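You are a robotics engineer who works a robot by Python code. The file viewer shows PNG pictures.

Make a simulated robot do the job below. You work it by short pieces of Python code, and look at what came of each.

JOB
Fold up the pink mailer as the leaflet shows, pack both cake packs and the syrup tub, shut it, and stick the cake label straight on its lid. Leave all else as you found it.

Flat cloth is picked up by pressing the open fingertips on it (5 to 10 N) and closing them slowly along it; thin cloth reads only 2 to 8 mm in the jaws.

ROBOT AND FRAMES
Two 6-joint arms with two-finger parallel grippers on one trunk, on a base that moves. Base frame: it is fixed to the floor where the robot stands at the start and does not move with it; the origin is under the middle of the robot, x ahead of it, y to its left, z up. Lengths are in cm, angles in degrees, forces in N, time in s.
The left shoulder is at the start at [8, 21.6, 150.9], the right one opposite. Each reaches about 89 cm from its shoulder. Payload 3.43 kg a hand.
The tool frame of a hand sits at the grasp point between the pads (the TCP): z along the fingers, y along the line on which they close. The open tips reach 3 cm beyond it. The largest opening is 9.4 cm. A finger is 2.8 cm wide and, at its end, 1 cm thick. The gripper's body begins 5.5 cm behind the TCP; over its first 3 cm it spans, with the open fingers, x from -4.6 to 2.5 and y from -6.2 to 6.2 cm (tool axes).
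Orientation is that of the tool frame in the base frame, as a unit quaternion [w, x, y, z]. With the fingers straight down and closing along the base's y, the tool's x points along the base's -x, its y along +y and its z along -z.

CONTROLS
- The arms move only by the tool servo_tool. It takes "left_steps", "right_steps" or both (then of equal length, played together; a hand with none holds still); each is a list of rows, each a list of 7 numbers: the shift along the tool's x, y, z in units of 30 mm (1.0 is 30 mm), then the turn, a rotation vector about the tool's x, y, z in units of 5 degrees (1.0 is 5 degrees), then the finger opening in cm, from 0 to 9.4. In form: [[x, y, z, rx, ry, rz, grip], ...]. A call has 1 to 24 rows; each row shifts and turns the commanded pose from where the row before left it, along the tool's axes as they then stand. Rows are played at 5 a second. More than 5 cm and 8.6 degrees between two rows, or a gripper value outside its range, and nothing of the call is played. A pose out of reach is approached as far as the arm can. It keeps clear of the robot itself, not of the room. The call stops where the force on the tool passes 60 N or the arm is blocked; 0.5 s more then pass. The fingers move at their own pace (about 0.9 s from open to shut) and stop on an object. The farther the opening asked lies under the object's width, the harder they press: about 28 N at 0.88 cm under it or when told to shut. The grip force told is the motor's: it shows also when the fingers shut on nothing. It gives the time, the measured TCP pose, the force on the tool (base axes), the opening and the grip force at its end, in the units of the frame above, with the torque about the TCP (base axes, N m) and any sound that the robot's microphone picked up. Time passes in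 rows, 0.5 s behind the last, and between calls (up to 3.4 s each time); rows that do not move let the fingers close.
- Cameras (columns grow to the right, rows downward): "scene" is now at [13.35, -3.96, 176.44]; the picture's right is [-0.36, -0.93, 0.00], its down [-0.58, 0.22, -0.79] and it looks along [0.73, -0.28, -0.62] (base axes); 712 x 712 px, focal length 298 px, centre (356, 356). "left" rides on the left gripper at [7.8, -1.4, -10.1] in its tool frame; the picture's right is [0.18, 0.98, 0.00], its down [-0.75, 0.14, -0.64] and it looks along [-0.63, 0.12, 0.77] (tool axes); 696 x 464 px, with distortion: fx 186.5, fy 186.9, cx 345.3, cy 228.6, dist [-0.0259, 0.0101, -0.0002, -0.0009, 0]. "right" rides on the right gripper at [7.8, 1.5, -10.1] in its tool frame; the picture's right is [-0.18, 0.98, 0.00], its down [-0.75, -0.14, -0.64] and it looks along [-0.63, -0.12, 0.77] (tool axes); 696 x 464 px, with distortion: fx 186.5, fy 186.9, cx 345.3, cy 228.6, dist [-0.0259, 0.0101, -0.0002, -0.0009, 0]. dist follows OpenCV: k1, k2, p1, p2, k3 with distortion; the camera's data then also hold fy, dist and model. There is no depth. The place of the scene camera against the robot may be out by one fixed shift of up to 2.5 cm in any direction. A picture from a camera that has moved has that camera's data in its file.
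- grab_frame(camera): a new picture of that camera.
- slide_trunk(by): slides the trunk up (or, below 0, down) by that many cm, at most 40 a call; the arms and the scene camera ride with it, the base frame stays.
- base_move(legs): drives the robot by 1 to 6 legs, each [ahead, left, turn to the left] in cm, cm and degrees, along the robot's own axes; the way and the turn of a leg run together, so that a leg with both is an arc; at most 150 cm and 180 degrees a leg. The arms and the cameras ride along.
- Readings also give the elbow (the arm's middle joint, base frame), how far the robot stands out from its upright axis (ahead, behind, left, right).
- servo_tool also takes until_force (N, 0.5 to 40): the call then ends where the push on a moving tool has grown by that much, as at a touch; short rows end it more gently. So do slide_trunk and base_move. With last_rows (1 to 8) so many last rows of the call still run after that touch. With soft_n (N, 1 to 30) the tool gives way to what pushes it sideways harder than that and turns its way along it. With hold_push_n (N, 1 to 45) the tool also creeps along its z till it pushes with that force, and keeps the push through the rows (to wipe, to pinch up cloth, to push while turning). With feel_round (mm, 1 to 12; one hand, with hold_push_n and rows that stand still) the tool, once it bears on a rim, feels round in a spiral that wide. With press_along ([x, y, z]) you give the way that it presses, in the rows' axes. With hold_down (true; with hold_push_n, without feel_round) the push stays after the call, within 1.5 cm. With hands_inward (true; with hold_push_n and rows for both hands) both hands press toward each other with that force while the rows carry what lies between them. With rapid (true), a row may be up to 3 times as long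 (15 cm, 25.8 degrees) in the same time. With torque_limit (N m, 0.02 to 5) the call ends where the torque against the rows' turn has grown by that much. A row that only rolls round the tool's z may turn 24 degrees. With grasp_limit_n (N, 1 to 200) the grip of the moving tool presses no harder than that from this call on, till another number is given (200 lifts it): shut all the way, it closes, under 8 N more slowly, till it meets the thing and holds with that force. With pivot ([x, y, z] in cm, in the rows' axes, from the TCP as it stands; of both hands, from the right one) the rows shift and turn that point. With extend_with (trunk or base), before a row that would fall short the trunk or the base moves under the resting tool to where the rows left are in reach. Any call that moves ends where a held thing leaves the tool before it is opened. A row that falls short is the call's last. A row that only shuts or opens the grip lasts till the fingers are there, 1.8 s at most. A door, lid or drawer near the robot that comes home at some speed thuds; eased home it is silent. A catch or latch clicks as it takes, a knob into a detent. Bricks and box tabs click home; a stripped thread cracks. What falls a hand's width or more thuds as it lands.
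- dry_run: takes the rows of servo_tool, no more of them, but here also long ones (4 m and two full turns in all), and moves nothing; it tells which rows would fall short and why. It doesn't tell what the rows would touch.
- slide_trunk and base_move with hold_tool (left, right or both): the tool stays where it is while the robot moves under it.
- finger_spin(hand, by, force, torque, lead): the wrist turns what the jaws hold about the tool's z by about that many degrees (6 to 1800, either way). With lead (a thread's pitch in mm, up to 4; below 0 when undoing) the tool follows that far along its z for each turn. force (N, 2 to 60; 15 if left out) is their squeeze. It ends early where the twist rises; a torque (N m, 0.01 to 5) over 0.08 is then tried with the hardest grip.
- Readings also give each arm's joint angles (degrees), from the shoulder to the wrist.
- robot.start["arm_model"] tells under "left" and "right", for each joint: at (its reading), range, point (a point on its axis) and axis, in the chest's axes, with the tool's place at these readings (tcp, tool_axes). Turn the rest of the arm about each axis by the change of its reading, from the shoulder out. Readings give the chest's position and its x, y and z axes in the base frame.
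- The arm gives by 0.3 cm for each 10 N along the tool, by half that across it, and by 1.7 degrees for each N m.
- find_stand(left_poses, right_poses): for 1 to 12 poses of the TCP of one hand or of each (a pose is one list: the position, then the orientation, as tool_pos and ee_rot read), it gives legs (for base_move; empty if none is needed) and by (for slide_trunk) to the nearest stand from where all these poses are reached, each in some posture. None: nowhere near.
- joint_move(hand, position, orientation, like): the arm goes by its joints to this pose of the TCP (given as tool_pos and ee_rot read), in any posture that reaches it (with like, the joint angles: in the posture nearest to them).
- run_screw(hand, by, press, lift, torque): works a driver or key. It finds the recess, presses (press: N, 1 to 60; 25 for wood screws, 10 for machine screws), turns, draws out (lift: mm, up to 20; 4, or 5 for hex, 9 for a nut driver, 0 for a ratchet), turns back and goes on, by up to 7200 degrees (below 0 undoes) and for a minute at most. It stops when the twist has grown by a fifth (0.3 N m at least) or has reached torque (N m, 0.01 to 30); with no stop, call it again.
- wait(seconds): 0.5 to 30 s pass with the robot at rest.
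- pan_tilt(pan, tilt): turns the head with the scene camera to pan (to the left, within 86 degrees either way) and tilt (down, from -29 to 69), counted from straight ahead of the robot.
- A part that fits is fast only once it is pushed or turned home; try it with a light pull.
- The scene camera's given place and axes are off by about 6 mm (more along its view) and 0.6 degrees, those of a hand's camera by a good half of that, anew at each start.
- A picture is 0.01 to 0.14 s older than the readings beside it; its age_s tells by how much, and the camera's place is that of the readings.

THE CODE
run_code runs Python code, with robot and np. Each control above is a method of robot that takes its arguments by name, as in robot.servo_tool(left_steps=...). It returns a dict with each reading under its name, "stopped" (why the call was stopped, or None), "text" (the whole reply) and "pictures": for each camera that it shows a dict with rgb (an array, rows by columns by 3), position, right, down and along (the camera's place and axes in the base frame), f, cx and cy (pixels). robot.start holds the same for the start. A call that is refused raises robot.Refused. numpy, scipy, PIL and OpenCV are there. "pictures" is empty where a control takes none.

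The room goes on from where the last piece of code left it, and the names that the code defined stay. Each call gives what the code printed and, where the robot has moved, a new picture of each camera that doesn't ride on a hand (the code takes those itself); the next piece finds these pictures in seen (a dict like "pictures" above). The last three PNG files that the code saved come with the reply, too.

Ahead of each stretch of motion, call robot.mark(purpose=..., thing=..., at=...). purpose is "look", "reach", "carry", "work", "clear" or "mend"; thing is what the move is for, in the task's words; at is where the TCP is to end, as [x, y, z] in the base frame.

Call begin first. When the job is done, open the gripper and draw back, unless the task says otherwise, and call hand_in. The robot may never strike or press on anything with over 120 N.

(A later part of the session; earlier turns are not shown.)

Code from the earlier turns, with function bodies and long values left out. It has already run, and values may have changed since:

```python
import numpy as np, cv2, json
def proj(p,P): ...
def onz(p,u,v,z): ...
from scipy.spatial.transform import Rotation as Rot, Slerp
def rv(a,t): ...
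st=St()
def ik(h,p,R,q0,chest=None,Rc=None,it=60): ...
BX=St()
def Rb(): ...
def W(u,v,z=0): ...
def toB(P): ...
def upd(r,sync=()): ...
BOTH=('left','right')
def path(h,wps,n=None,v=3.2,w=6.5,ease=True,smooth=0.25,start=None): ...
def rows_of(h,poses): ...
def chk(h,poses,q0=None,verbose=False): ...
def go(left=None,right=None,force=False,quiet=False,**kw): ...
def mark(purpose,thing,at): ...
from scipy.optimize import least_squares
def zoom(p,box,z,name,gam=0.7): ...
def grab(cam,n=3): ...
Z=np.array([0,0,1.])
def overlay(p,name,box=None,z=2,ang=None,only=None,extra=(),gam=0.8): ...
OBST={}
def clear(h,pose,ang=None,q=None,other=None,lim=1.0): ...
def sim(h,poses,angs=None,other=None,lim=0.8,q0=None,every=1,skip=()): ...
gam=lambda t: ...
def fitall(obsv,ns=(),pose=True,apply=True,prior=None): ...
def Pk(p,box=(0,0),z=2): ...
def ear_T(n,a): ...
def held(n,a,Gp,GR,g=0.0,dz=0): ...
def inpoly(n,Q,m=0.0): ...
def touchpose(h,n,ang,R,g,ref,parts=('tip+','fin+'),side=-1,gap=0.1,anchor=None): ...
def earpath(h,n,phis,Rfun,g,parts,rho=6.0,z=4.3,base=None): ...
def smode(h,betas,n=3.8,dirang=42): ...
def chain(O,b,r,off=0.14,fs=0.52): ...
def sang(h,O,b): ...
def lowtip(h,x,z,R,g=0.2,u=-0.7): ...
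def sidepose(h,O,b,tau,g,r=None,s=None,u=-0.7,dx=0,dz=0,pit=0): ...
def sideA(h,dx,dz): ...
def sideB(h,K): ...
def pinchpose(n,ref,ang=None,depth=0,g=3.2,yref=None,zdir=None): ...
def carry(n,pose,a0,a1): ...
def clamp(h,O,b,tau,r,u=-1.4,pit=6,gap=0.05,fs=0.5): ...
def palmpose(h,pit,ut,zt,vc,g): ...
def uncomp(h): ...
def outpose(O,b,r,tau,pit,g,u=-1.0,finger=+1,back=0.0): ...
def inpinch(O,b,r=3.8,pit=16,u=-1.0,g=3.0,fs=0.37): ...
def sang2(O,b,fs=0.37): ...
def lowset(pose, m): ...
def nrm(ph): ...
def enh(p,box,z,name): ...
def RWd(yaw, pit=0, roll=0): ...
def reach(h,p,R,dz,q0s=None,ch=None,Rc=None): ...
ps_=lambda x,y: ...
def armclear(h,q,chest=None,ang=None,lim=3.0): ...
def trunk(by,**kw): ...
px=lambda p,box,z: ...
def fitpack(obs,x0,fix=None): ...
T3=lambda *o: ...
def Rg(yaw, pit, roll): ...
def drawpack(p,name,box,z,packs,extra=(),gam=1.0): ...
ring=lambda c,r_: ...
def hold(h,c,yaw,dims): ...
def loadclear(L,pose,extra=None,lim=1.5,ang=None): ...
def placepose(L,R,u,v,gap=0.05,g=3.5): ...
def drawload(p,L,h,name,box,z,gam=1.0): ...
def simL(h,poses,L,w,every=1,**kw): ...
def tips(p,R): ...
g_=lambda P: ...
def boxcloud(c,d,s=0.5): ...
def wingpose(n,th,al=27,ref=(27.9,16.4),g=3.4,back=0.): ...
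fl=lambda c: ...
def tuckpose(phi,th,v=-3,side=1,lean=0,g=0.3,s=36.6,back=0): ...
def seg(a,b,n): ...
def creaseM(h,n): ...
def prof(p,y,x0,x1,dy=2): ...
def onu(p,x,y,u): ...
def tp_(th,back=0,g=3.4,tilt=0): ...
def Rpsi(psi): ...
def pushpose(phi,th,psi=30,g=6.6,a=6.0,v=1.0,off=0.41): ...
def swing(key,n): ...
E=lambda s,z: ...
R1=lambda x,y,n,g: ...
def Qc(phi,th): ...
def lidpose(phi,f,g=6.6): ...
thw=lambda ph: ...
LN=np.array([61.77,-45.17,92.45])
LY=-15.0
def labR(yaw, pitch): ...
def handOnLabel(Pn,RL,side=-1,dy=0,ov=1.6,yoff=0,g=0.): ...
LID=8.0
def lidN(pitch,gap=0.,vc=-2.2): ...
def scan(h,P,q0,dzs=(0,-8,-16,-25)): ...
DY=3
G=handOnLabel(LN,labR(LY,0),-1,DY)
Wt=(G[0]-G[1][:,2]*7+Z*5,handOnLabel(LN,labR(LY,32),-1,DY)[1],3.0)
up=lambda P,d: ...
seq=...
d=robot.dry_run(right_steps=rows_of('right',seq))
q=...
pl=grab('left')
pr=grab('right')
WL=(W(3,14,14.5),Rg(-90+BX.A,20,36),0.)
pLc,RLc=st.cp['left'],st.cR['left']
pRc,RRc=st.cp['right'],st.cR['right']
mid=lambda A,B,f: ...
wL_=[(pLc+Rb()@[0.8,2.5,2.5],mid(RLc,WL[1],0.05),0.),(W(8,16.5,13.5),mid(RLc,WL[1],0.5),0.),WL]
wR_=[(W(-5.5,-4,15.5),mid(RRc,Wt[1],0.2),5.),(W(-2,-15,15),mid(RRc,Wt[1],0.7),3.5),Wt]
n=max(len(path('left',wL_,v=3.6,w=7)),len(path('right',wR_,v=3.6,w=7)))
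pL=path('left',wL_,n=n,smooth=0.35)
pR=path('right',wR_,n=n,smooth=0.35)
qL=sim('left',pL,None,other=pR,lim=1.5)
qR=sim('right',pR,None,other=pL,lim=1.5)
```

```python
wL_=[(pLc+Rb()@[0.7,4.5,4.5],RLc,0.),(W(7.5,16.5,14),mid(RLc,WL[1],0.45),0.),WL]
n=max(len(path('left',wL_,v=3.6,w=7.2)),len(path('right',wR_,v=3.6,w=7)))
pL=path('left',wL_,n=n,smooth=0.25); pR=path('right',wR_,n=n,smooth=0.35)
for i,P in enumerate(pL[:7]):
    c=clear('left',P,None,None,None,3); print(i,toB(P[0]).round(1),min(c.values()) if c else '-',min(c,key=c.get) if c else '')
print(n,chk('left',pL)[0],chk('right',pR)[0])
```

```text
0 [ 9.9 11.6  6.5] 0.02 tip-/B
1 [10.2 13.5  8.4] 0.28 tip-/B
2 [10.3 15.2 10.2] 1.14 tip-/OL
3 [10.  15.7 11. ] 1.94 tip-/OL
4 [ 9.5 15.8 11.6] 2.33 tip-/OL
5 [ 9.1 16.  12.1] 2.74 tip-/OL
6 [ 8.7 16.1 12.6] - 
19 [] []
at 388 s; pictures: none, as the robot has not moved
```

```python
wL_=[(pLc+Rb()@[1.5,4.5,4.5],RLc,0.),(W(7.5,16.5,14),mid(RLc,WL[1],0.45),0.),WL]
pL=path('left',wL_,n=n,smooth=0.25)
G=handOnLabel(LN,labR(LY,0),-1,DY)
mark('reach','cake label',G[0])
r=go(left=pL,right=pR)
if not r['stopped']: trunk(-24,hold_tool='both')
pl=grab('left'); pr=grab('right'); ps=grab('scene')
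def labpts(Pn,RL,L=11.3,Wd=7.7): return [Pn+RL@[a,b,0] for a in (0,L) for b in (-Wd/2,Wd/2)]
overlay(pr,'b.png',(0,0,696,464),2,only=[],extra=labpts(LN,labR(LY,-1)),gam=0.7); overlay(pl,'a.png',(0,0,696,464),2,only=['lid','F','SL','SR'],extra=labpts(LN,labR(LY,-1)),gam=0.7)
```

```text
t 392.0 stopped: None
  left B [ 3.16 14.04 14.48] err [ 0.16  0.04 -0.02] dR 0.1 F [-0.12 -0.5  -0.5 ] M [-0.02 -0.01  0.01] w 0.0 gf 10.4 q [-13. -12.   0. 110.   5. -58. -72.]
  right B [  0.46 -24.89  12.57] err [ 0.06 -0.05  0.32] dR 0.4 F [-0.45 -1.29  0.4 ] M [ 0.04 -0.01  0.01] w 3.06 gf 0.1 q [  12.  -10.    0.   97.   19.  -30. -111.]
  > left joints allow a turn about the tool's z of: [100.0, -240.0]
  > right joints allow a turn about the tool's z of: [280.0, -60.0]
  > stops so far: 1, the hardest at 110 N
t 396.2 stopped: None
  left B [ 3.23 14.08 14.48] err [0. 0. 0.] dR 0.0 F [-0.79  0.23 -0.8 ] M [ 0.02 -0.01  0.04] w 0.0 gf 10.3 q [ -13.    5.    0.  141.    4. -105.  -68.]
  right B [  0.45 -24.85  12.58] err [0. 0. 0.] dR 0.0 F [ 0.23  0.79 -0.3 ] M [ 0.01 -0.03  0.  ] w 3.06 gf 0.1 q [ 12.  -2.   0. 134.  10. -74. -97.]
  > stops so far: 1, the hardest at 110 N
[  6.02  -6.48 126.56]
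at 396 s; pictures: scene, b.png, a.png
```

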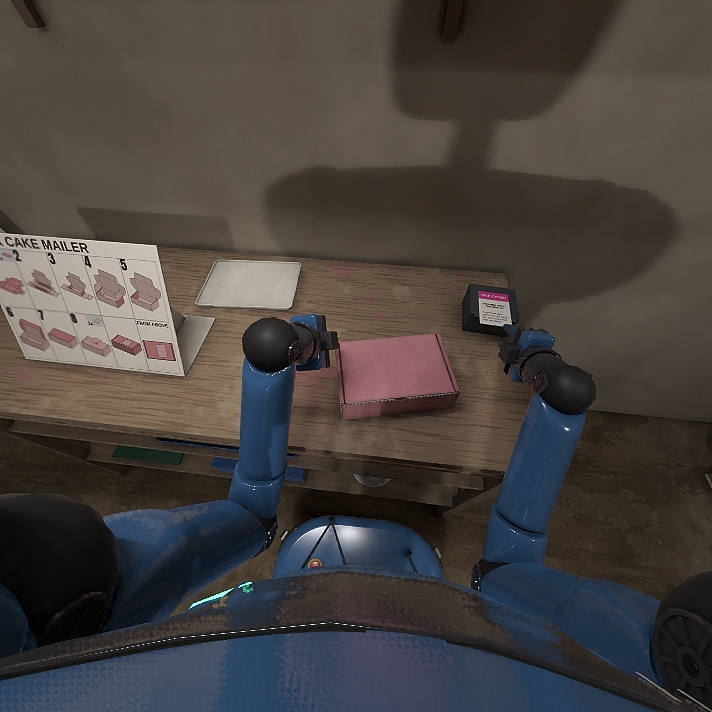

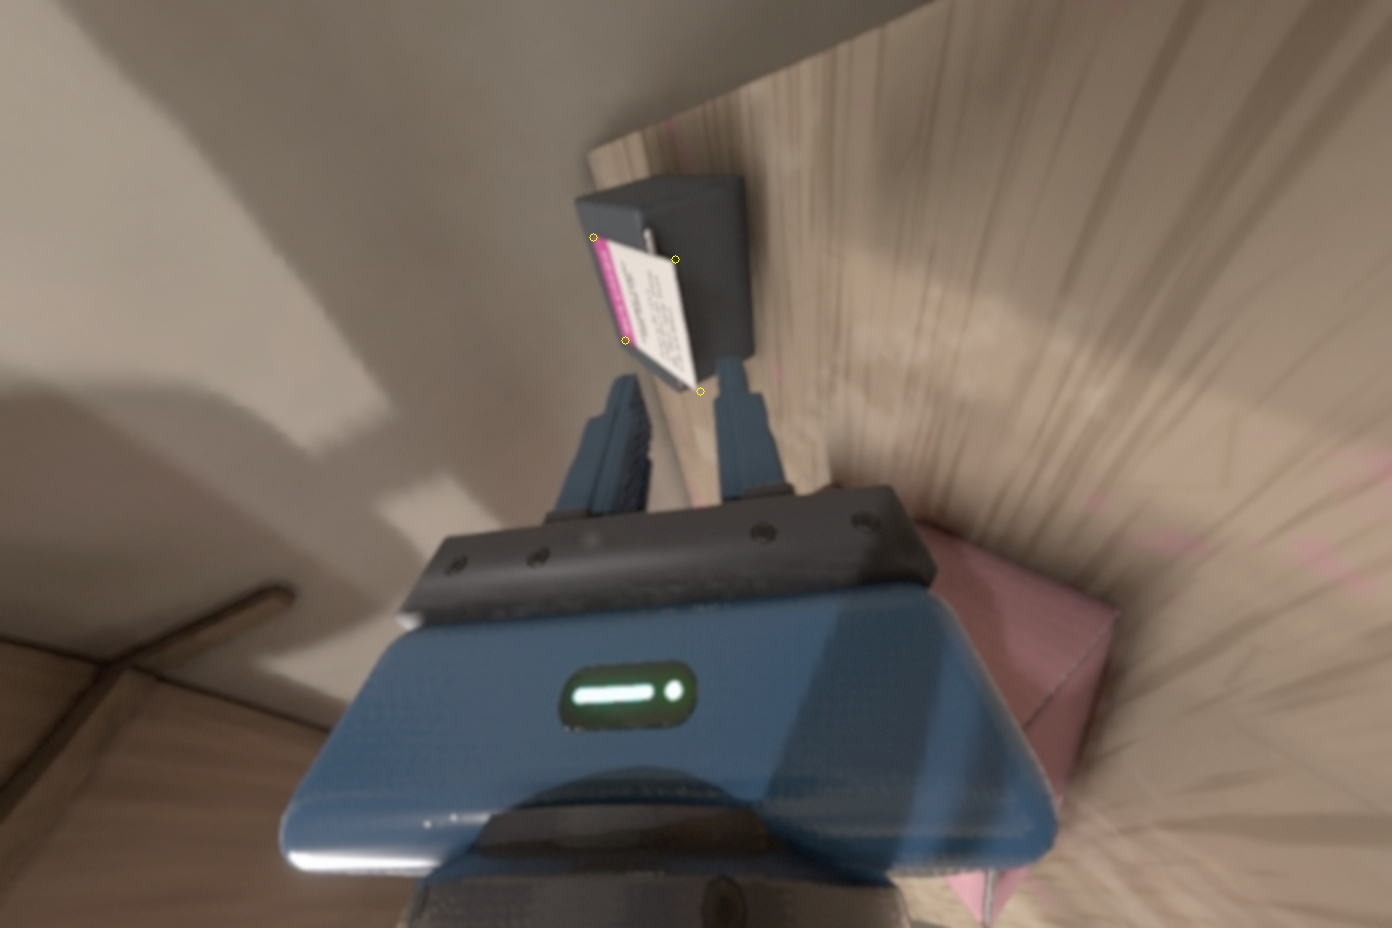

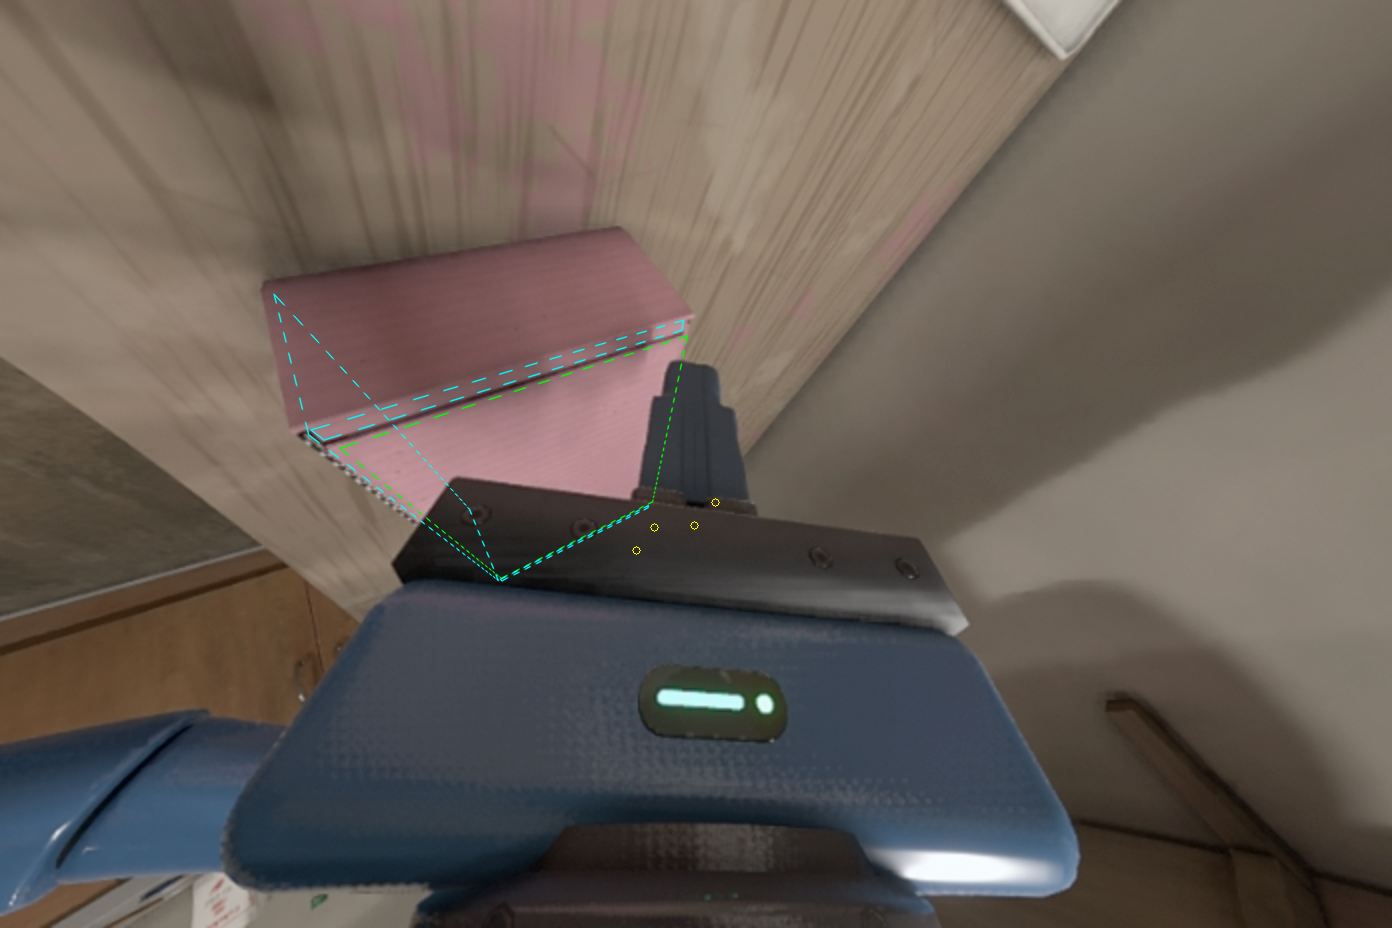

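```python
ps=grab('scene',8)
overlay(pr,'b.png',(280,80,390,205),9,only=[],extra=labpts(LN,labR(LY,-1)),gam=0.7)
overlay(ps,'a.png',(325,325,470,425),8,only=['lid','F','SL','SR'])
zoom(ps,(105,310,190,380),14,'c.png',0.8)
psA=ps; prA=pr
```

```text
at 396 s; pictures: b.png, a.png, c.png
```

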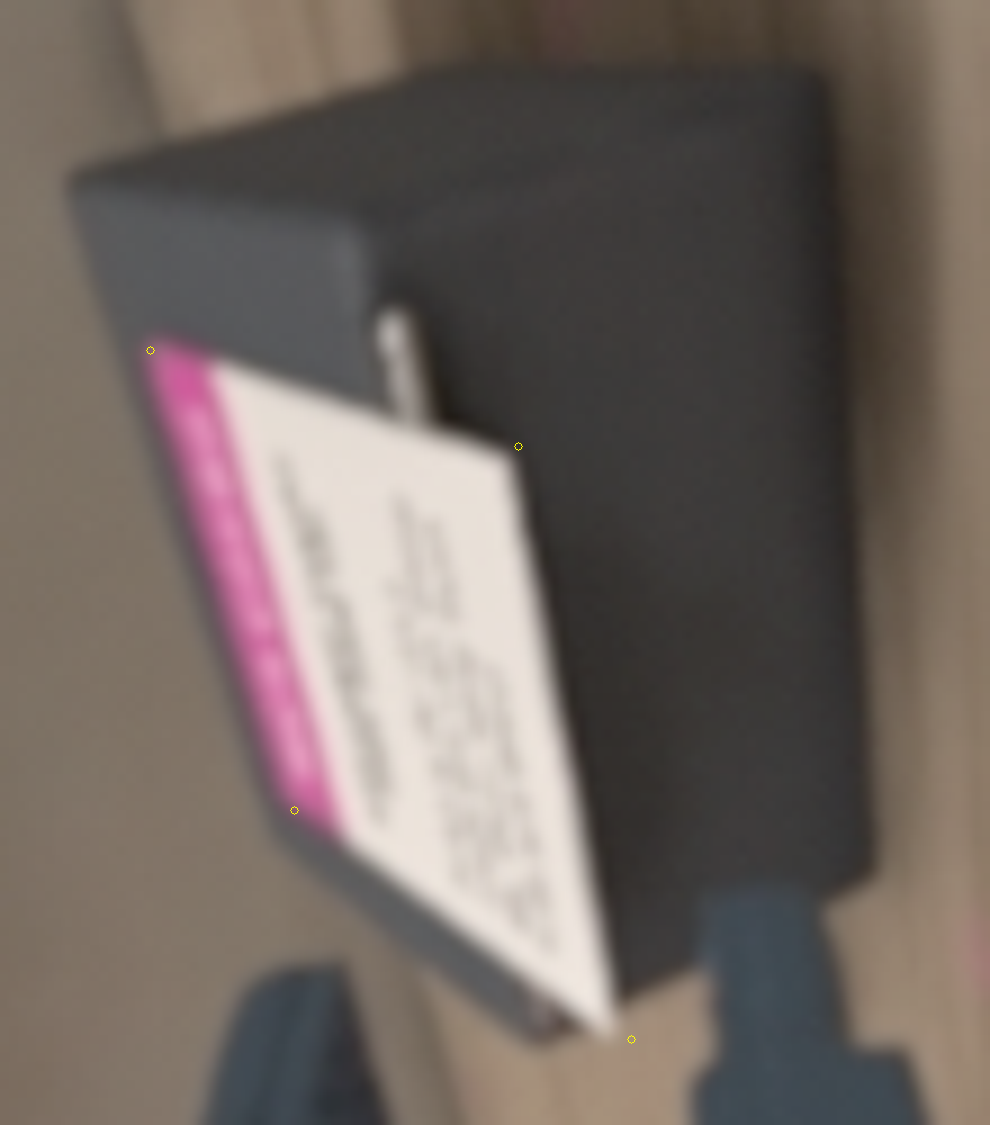

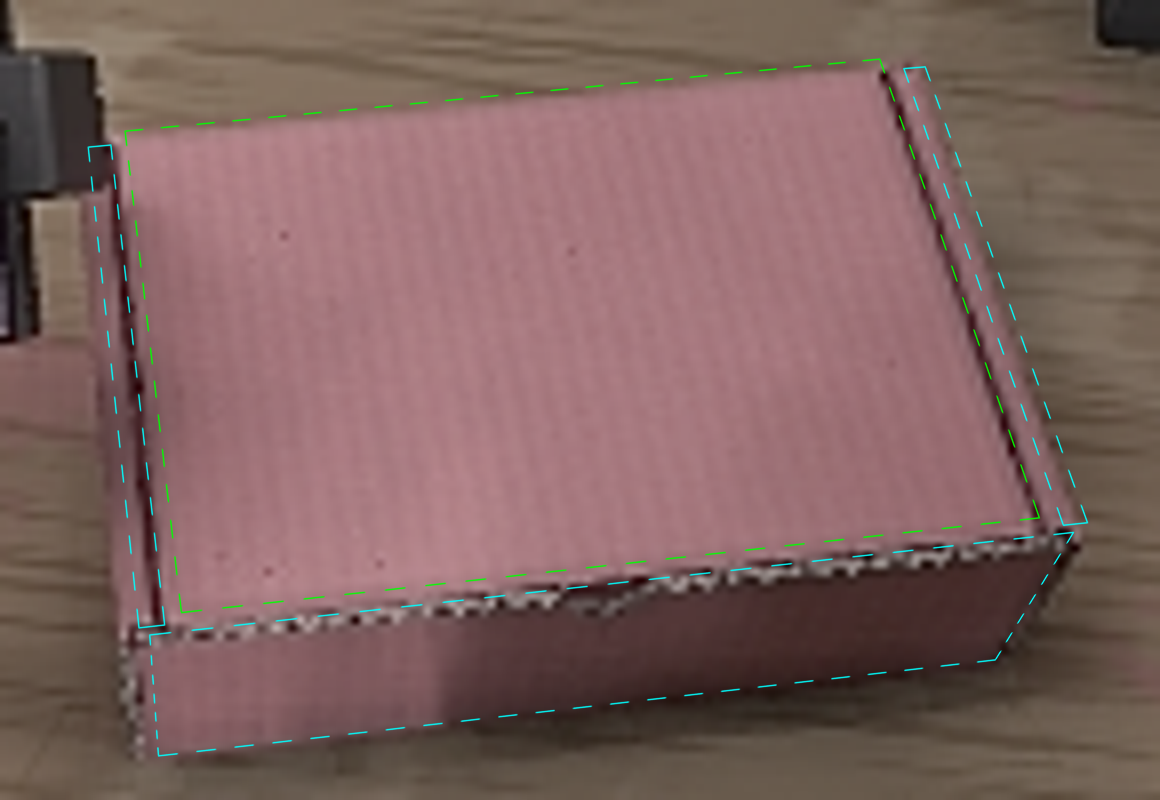

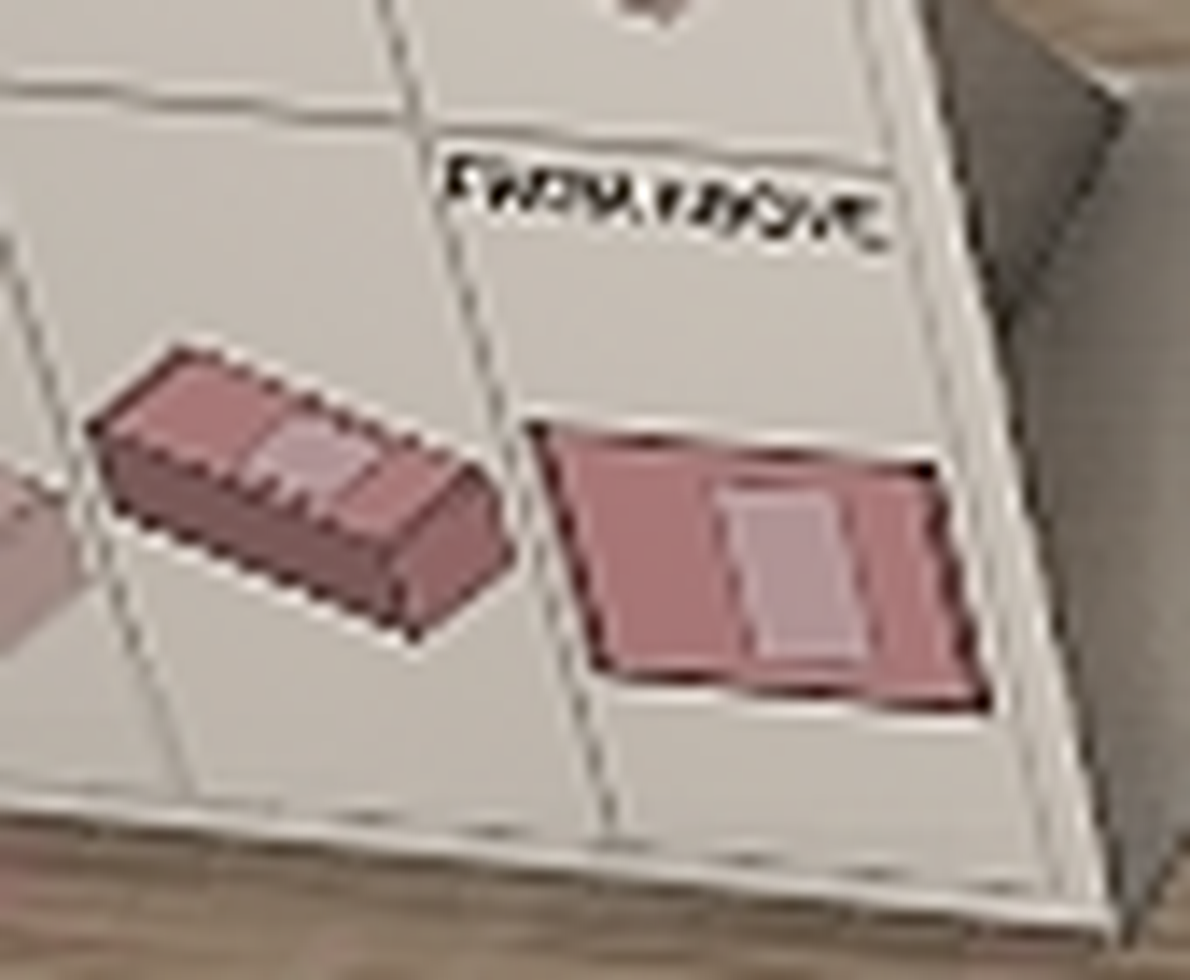

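```python
f=px(pr,(280,80),9); RL0=labR(LY,0)
for nm,xy,z in (('NR',(513,455),92.55),('NL',(615,1038),92.55),('FR',(150,330),92.6),('FL',(293,808),92.6),('bar',(412,318),92.0),('bar2',(432,415),92.0),('disp top near',(358,228),92.3),('disp foot',(826,85),85.0)):
    p_,uv=f(*xy); print(nm,((onz(p_,*uv,z)-LN)@RL0).round(2))
LN=np.array([61.77,-45.17,92.52])
G=handOnLabel(LN,RL0,-1,DY,ov=1.7,g=2.4); PG=(G[0]-G[1][:,2]*3.0,G[1],2.8)
ap=path('right',[(PG[0]-G[1][:,2]*1.2+Z*0.8,mid(st.cR['right'],G[1],0.85),2.8),PG],v=2.5,w=6)
q=sim('right',ap+[G],None,lim=1.5); print(armclear('right',q)[0])
```

```text
NR [-0.04 -3.79  0.1 ]
NL [0.29 3.91 0.1 ]
FR [11.16 -4.14  0.15]
FL [11.51  3.88  0.15]
bar [ 2.96 -4.76 -0.45]
bar2 [ 2.99 -3.69 -0.45]
disp top near [ 3.23 -5.75 -0.15]
disp foot [ 3.85 -5.63 -7.45]
0 [  0.6 -24.9  12.3] q [ 12  -3 133  10 -71 -97] dq2  {}
1 [  1.1 -25.   11.5] q [ 12  -6 131  11 -61 -99] dq9  {}
2 [  1.7 -25.2  10.5] q [  12   -8  127   13  -49 -101] dq12  {}
3 [  2.4 -25.3   9.4] q [  12  -10  123   17  -37 -106] dq12  {}
4 [  3.1 -25.5   8.4] q [  12  -11  117   25  -25 -113] dq11  {}
5 [  4.  -25.7   7.6] q [  12  -10  112   36  -17 -125] dq11  {'tip+/label': 0.87}
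6 [  4.4 -25.8   7.3] q [  12  -10  110   43  -15 -132] dq6  {'tip+/label': 0.83, 'tip-/label': 1.26}
7 [  7.3 -26.6   7.3] q [  11   -5  106   40  -14 -129] dq4  {'tip+/label': 0.6, 'fin+/label': 0.6, 'tip-/label': 1.04, 'fin-/label': 1.04}
{'table': 1.9}
at 396 s; pictures: none, as the robot has not moved
```

```python
r=go(right=ap)
pr=grab('right'); overlay(pr,'b.png',(270,70,420,250),6,only=[],extra=labpts(LN,labR(LY,-0.5)),gam=0.7)
```

```text
t 398.1 stopped: None
  left B [ 3.22 14.08 14.44] err [-0.01  0.   -0.04] dR 0.0 F [ 0.61  0.28 -0.2 ] M [ 0.01 -0.    0.  ] w 0.0 gf 10.3 q [ -13.    5.    0.  141.    4. -105.  -68.]
  right B [  4.25 -25.9    7.18] err [-0.13 -0.05 -0.14] dR 0.2 F [-0.32 -0.49 -0.5 ] M [-0.01  0.05 -0.02] w 2.86 gf 0.0 q [  12.  -10.    0.  110.   43.  -14. -132.]
  > right joints allow a turn about the tool's z of: [300.0, -40.0]
  > stops so far: 1, the hardest at 110 N
at 398 s; pictures: scene, b.png
```

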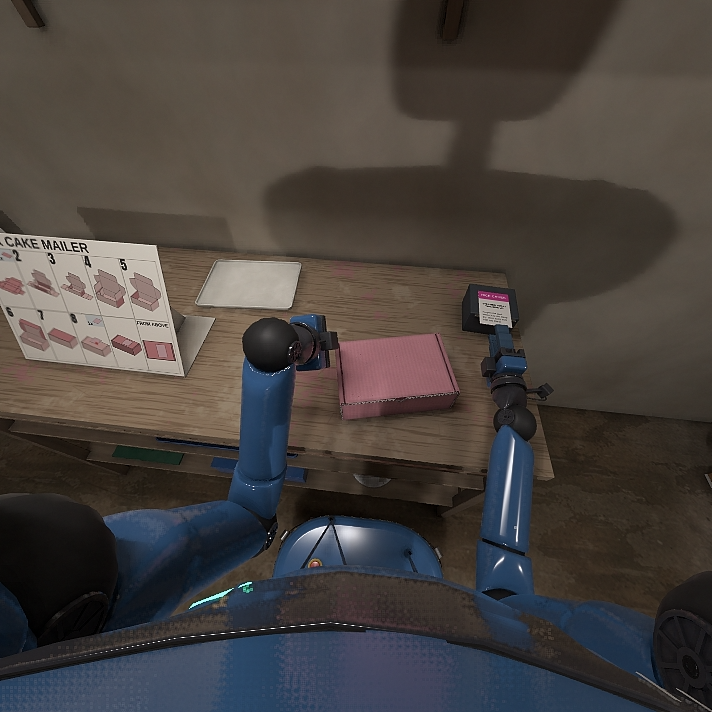

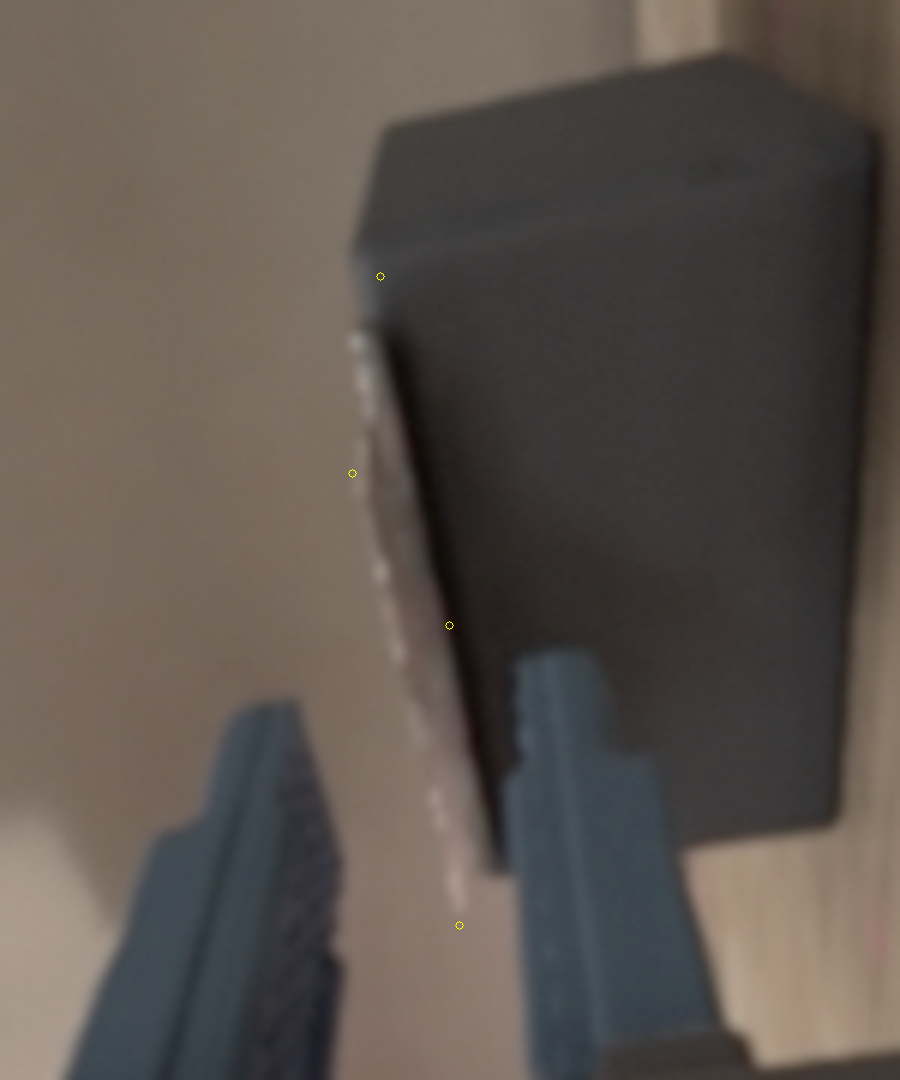

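```python
upd(st.r,BOTH); LN=np.array([61.8,-45.18,92.43])
G=handOnLabel(LN,RL0,-1,DY,ov=1.8,g=1.6)
r=go(right=path('right',[G],n=3),until_force=4,quiet=True); print(r['stopped'])
if not r['stopped']: r=go(right=[(G[0],G[1],0.)]*2,grasp_limit_n=18)
pr=grab('right'); ps=grab('scene',6)
overlay(pr,'b.png',(270,70,420,250),6,only=[],extra=labpts(LN,labR(LY,-0.5)),gam=0.7); overlay(ps,'a.png',(455,275,535,355),12,only=[],extra=labpts(LN,labR(LY,-0.5)))
```

```text
None
t 401.0 stopped: None
  left B [ 3.19 14.11 14.44] err [-0.03  0.02  0.  ] dR 0.2 F [-0.04 -1.   -0.3 ] M [-0.01  0.02  0.02] w 0.0 gf 9.7 q [ -13.    5.    0.  140.    4. -105.  -68.]
  right B [  7.52 -26.7    7.34] err [ 0.11 -0.09  0.11] dR 0.4 F [-0.56  1.22  3.8 ] M [ 0.01 -0.07 -0.01] w 0.01 gf 21.9 q [  11.   -4.    0.  105.   42.  -14. -131.]
  > right joints allow a turn about the tool's z of: [300.0, -40.0]
  > stops so far: 1, the hardest at 110 N
at 401 s; pictures: scene, b.png, a.png
```

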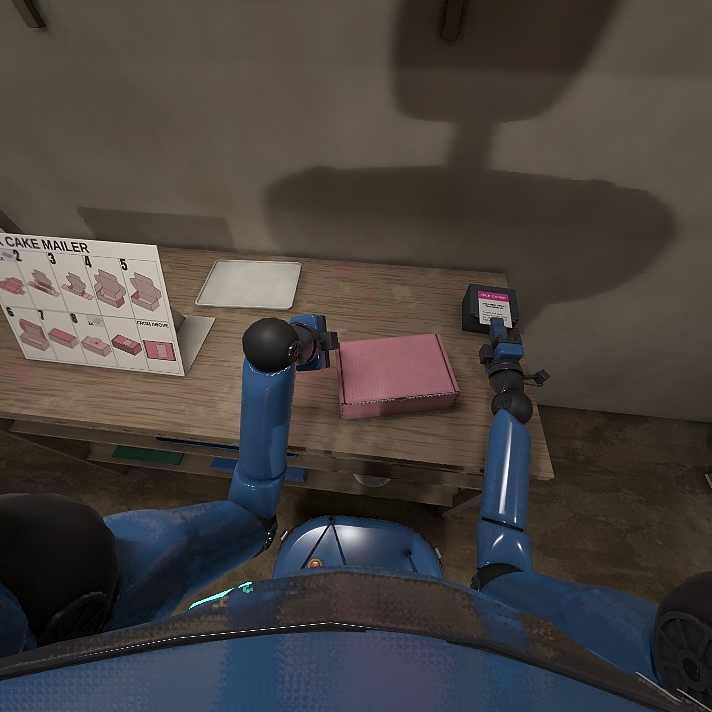

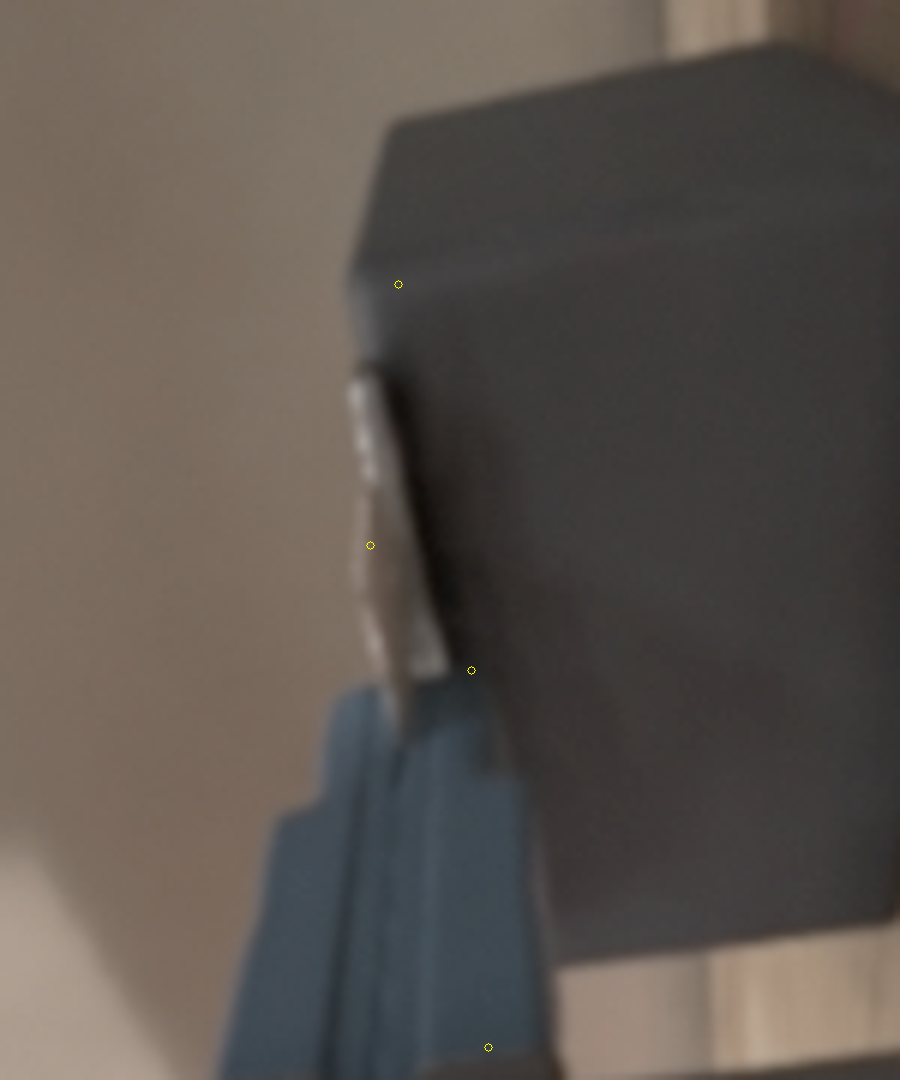

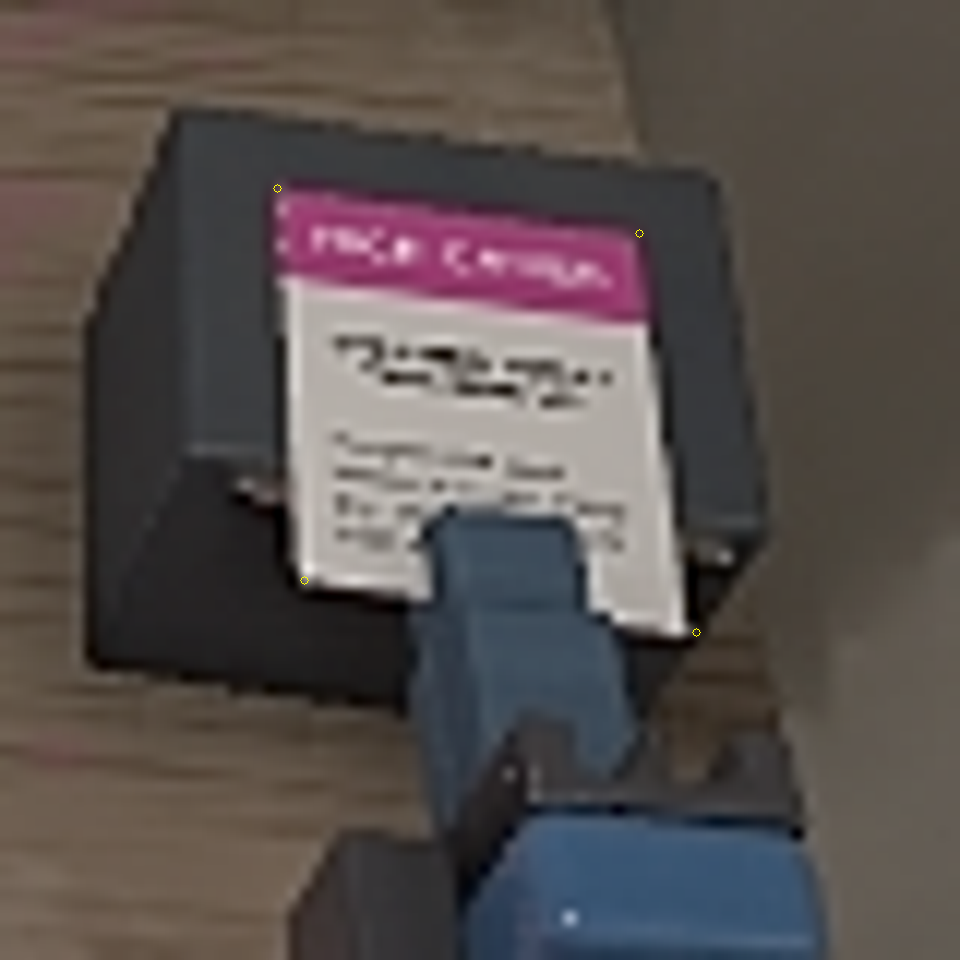

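```python
upd(st.r,BOTH)
p0,R0=st.cp['right'].copy(),st.cR['right'].copy()
LL=dict(Pn=R0.T@(LN+[0,0,0.12]-p0),R=R0.T@RL0); print(LL)
mark('carry','cake label',handOnLabel(*lidN(12),-1,DY)[0])
e_=RL0[:,0]
r=go(right=[(p0-e_*0.4+Z*0.35,R0,0.),(p0-e_*1.1+Z*0.9,R0,0.),(p0-e_*2.0+Z*1.7,R0,0.),(p0-e_*2.6+Z*2.4,R0,0.)],until_force=16)
pr=grab('right'); ps=grab('scene',6)
def heldlab(): return st.p['right']+st.R['right']@LL['Pn'],st.R['right']@LL['R']
overlay(pr,'b.png',(270,70,420,250),6,only=[],extra=labpts(*heldlab()),gam=0.7); overlay(ps,'a.png',(455,275,535,355),12,only=[],extra=labpts(*heldlab()))
```

```text
{'Pn': array([-0.15, -0.  ,  1.07]), 'R': array([[ 0.06, -1.  ,  0.  ],
       [ 0.01, -0.  , -1.  ],
       [ 1.  ,  0.06,  0.01]])}
t 402.8 stopped: None
  left B [ 3.21 14.08 14.43] err [ 0.02 -0.02 -0.01] dR 0.0 F [ 0.18 -0.51  0.2 ] M [ 0.01 -0.05 -0.04] w 0.0 gf 10.0 q [ -13.    5.    0.  141.    4. -105.  -68.]
  right B [  4.91 -25.86   9.68] err [-0.13  0.08 -0.06] dR 0.3 F [ 0.12  0.6  -0.3 ] M [-0.   -0.03 -0.03] w 0.01 gf 22.3 q [  11.   -8.    0.  113.   33.  -18. -122.]
  > right joints allow a turn about the tool's z of: [290.0, -50.0]
  > stops so far: 1, the hardest at 110 N
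at 403 s; pictures: scene, b.png, a.png
```

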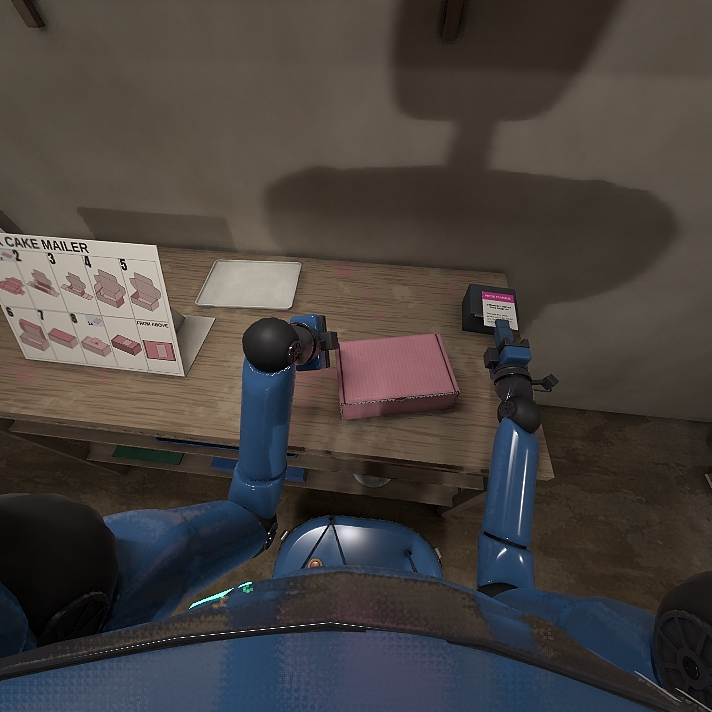

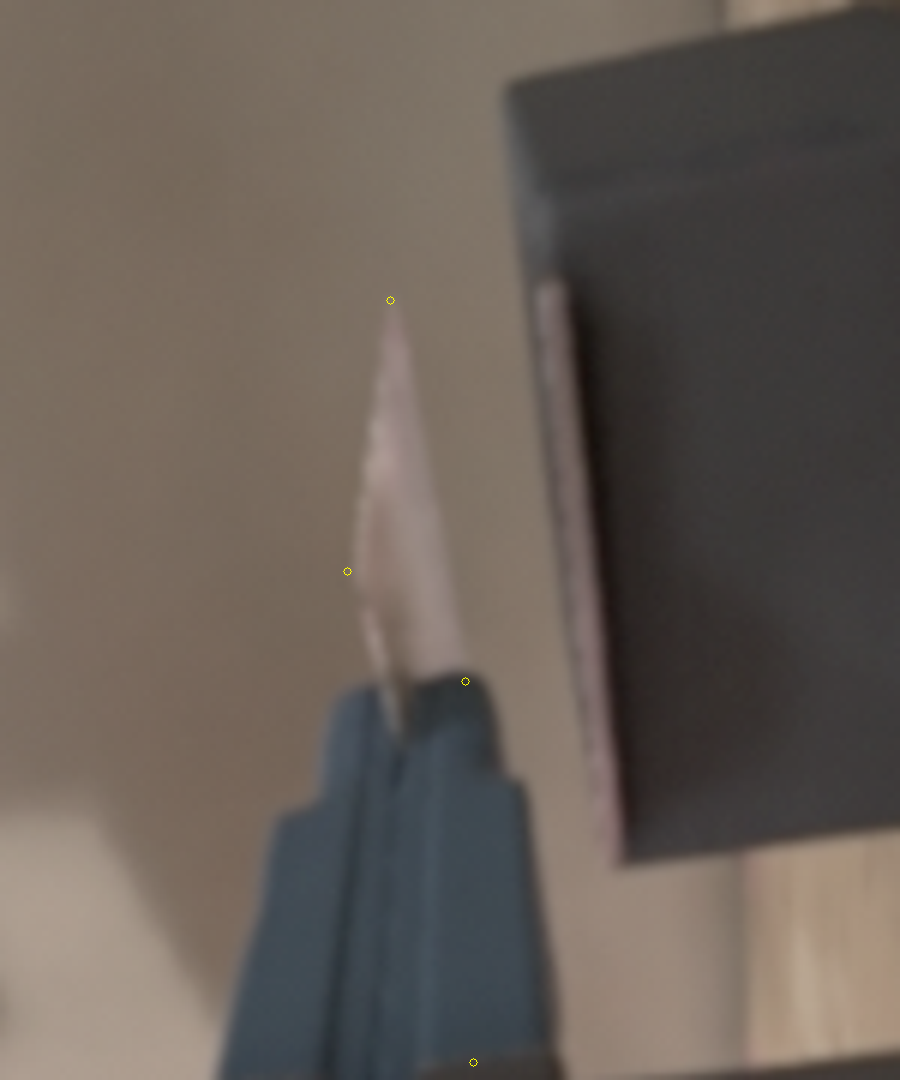

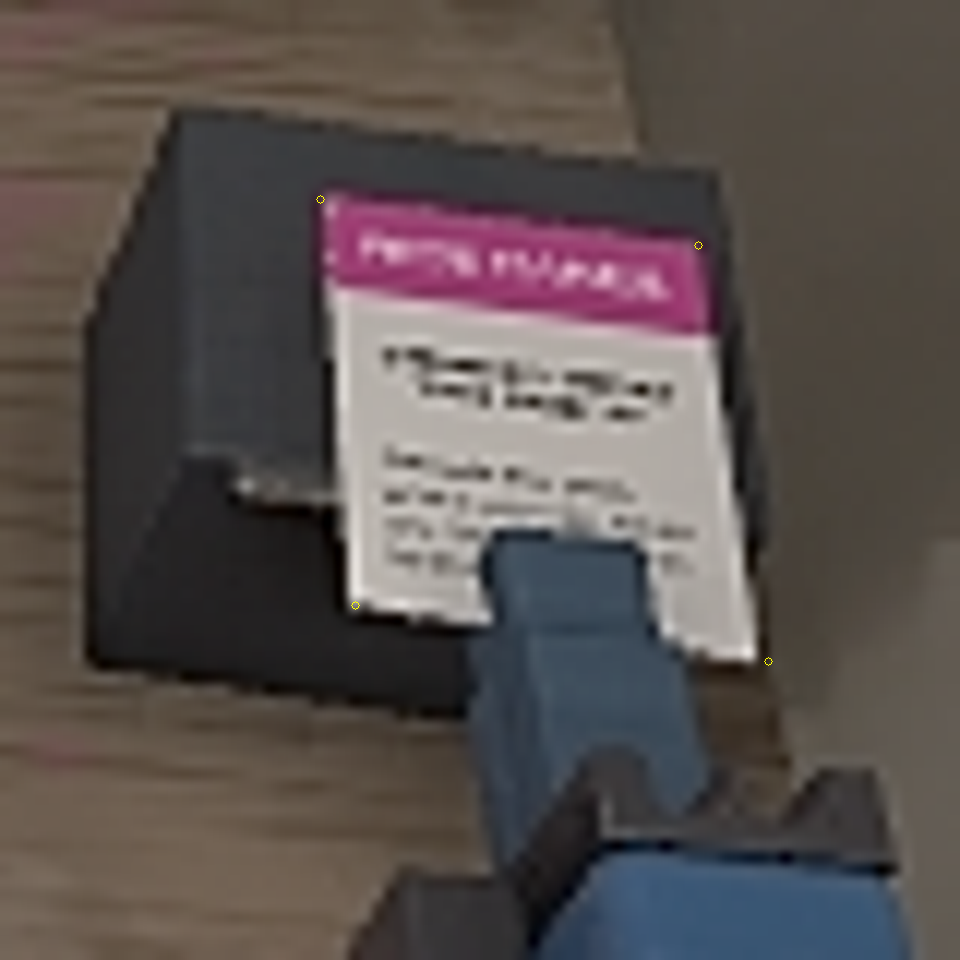

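```python
def edgefit(p,a,b,z,kind='min',hw=3.0,n=24,chan=None):
    """follow a line in the picture between world points a,b (at height z); kind: min (dark line) or grad"""
    from scipy.ndimage import map_coordinates
    im=p['rgb'].astype(float); g=im.mean(2) if chan is None else im@np.array(chan); out=[]
    A,B=proj(p,a),proj(p,b)
    for t in np.linspace(0,1,n):
        c=proj(p,a+(b-a)*t); d=proj(p,a+(b-a)*(t+.01))-c; d/=np.linalg.norm(d); nn=np.array([-d[1],d[0]]); s=np.linspace(-hw,hw,int(hw*20)+1)
        v=np.mean([map_coordinates(g,[(c+k*d)[1]+s*nn[1],(c+k*d)[0]+s*nn[0]],order=3,prefilter=False) for k in (-1,0,1)],0)
        i=v.argmin() if kind=='min' else np.abs(np.gradient(v)).argmax()
        out.append(onz(p,*(c+s[i]*nn),z))
    return np.array(out)
def linefit(Q,ax):
    B=toB(Q); x,y=B[:,ax],B[:,1-ax]; s=least_squares(lambda c:(c[0]+c[1]*x-y)/0.05,[np.median(y),0],loss='soft_l1').x
    return round(s[0],2),round(np.degrees(np.arctan(s[1]))*(1 if ax==0 else -1),2),round(np.std(s[0]+s[1]*x-y),2)
zt=93.1
for nm,a,b,ax,k,ch in (('left gap',W(-7,11.55,7.9),W(5,11.55,7.9),0,'min',None),('right gap',W(-7,-11.4,7.9),W(7,-11.4,7.9),0,'min',None),('back',W(7.85,-10,7.9),W(7.85,10,7.9),1,'grad',[1,-1,0]),('front',W(-7.7,-10,7.9),W(-7.7,10,7.9),1,'grad',[1,-1,0])):
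    print(nm,linefit(edgefit(ps,a,b,zt,k,2.0,chan=ch),ax))
Pn,RLh=heldlab()
for nm,a,b in (('L',[1,3.85,0],[10.5,3.85,0]),('R',[1,-3.85,0],[10.5,-3.85,0]),('far',[11.3,-3.3,0],[11.3,3.3,0])):
    Q=(edgefit(ps,Pn+RLh@a,Pn+RLh@b,Pn[2],'grad',2.0,chan=[1,0,0])-Pn)@RLh; ax=0 if nm!='far' else 1
    c=np.polyfit(Q[:,ax],Q[:,1-ax],1); print(nm,Q[:,1-ax].mean().round(2),round(np.degrees(c[0])*(1 if ax==0 else -1),2))
```

```text
left gap (np.float64(11.68), np.float64(-0.56), np.float64(0.02))
right gap (np.float64(-11.11), np.float64(-0.06), np.float64(0.01))
back (np.float64(7.62), np.float64(-0.35), np.float64(0.03))
front (np.float64(-7.77), np.float64(-0.33), np.float64(0.01))
L 3.89 -0.44
R -3.75 -0.72
far 11.33 -0.54
at 403 s; pictures: none, as the robot has not moved
```

```python
BX.O=BX.O+Rb()@[-0.1,0.25,0]; BX.A+=-0.33
LL['R']=LL['R']@rv([0,0,1],-0.57); LL['Pn']=LL['Pn']+LL['R']@[0,0.12,0]
def labpose(pitch,gap,vc=-1.9,g=0.,uf=5.65):
    RL=labR(BX.A,pitch); Pn=W(uf,vc,LID+gap)-RL@[11.3,0,0]; R=RL@LL['R'].T
    return (Pn-R@LL['Pn'],R,g)
ch0=st.chest.copy(); st.chest=ch0+Z*12
sR=(st.cp['right']+Z*12,st.cR['right'],0.); sL=(st.cp['left']+Z*12,st.cR['left'],0.)
HV=labpose(14,1.6)
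cR=path('right',[(W(-3,-12,17),mid(sR[1],labpose(22,0)[1],0.7),0.),HV],start=sR,v=3.2,smooth=0.4)
RPr=Rg(-90+BX.A,0,18)
def presspose(u,v,z,R=RPr): return (W(u,v,z)-R@[0,-0.95,3],R,0.)
HL=presspose(4.6,3.0,14.5,Rg(-90+BX.A,8,20))
cL=path('left',[HL],start=sL,n=len(cR))
qR=sim('right',cR,None,other=cL,lim=2); qL=sim('left',cL,None,other=cR,lim=2,every=3)
print([toB(x).round(1) for P in cR[::3] for x in [P[0]+P[1]@(LL['Pn']+LL['R']@[11.3,0,0])]])
PP=labpose(10,0); sim('right',[PP],None,q0=qR,other=presspose(4.6,-1.9,8.3),lim=2); sim('left',[presspose(4.6,-1.9,8.3)],None,q0=qL,other=PP,lim=2)
st.chest=ch0
```

```text
0 [  4.9 -25.5  21.5] q [  11   -9  114   33  -18 -122] dq0  {}
1 [  3.8 -23.6  20.9] q [   9  -12  117   30  -20 -119] dq3  {}
2 [  2.2 -20.9  20. ] q [   7  -15  120   26  -22 -116] dq4  {}
3 [  0.7 -18.3  19.1] q [   4  -18  122   22  -24 -112] dq4  {}
4 [ -0.7 -15.7  18.2] q [   0  -21  125   17  -26 -107] dq4  {}
5 [ -2.  -13.   17.2] q [  -4  -24  126   11  -27 -101] dq5  {}
6 [ -3.2 -10.4  16.1] q [-10 -26 127   4 -26 -93] dq7  {}
7 [-4.4 -7.7 15. ] q [-16 -28 126  -9 -22 -80] dq13  {}
8 [-5.4 -5.  13.8] q [-24 -29 124 -26 -21 -62] dq18  {}
9 [-6.1 -2.9 12.9] q [-30 -30 122 -40 -22 -47] dq14  {}
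10 [-6.3 -2.2 12.6] q [-32 -30 122 -45 -22 -43] dq4  {}
0 [ 3.2 13.6 26.2] q [ -14    6  140    4 -106  -68] dq0  {}
3 [ 3.6 10.4 23.5] q [ -20    8  133   -1 -107  -64] dq2  {}
6 [ 4.1  6.9 20.6] q [ -25   12  123   -5 -108  -59] dq3  {}
9 [ 4.4  3.7 17.9] q [ -28   16  113   -7 -108  -55] dq2  {}
10 [ 4.5  3.4 17.6] q [ -29   16  112   -7 -108  -54] dq0  {}
[array([ 16.8, -28.7,  21.4]), array([ 12.8, -20.3,  17.3]), array([  8.7, -11. ,  12.9]), array([ 5.9, -2.7,  9.9])]
0 [-6.5 -2.2 10.1] q [-32 -29 114 -73 -17 -14] dq28  {'tip+/F': 1.88, 'fin+/F': 1.06, 'tip+/lid': 0.77, 'fin+/lid': 0.67, 'tip-/lid': 1.69, 'tip+/T': 1.46, 'fin+/T': 0.77}
0 [ 4.6 -1.9 11.4] q [ -36   21   93  -13 -102  -47] dq19  {'tip+/B': 1.83, 'tip+/lid': 0.79, 'tip-/lid': 0.44}
at 403 s; pictures: none, as the robot has not moved
```

```python
print(BX.O,BX.A,LID)
for h in ('left','right'):
    print(h,toB(st.p[h]).round(2),toB(st.cp[h]).round(2),st.w[h],st.g[h],np.round(st.q[h],0))
print(st.chest)
print(LL)
```

```text
[ 52.16 -18.44  85.2 ] 1.6859211916446442 8.0
left [ 3.23 13.85 14.43] [ 3.21 13.87 14.44] 0.0 0.0 [ -13.    5.    0.  141.    4. -105.  -68.]
right [  5.16 -26.08   9.68] [  5.29 -26.16   9.74] 0.01 0.0 [  11.   -8.    0.  113.   33.  -18. -122.]
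[  6.01  -6.48 126.56]
{'Pn': array([-0.27, -0.  ,  1.08]), 'R': array([[ 0.07, -1.  ,  0.  ],
       [ 0.01, -0.  , -1.  ],
       [ 1.  ,  0.07,  0.01]])}
at 403 s; pictures: none, as the robot has not moved
```

```python
ps=grab('scene'); pr=grab('right')
zoom(ps,(250,250,600,500),3,'a.png'); zoom(pr,(0,0,696,464),1.5,'b.png')
HV=labpose(14,1.6); HL=presspose(4.6,3.0,14.5,Rg(-90+BX.A,8,20))
print(toB(HV[0]),toB(HL[0]))
```

```text
[-6.34 -2.24 12.58] [ 4.48  3.42 17.62]
at 403 s; pictures: a.png, b.png
```

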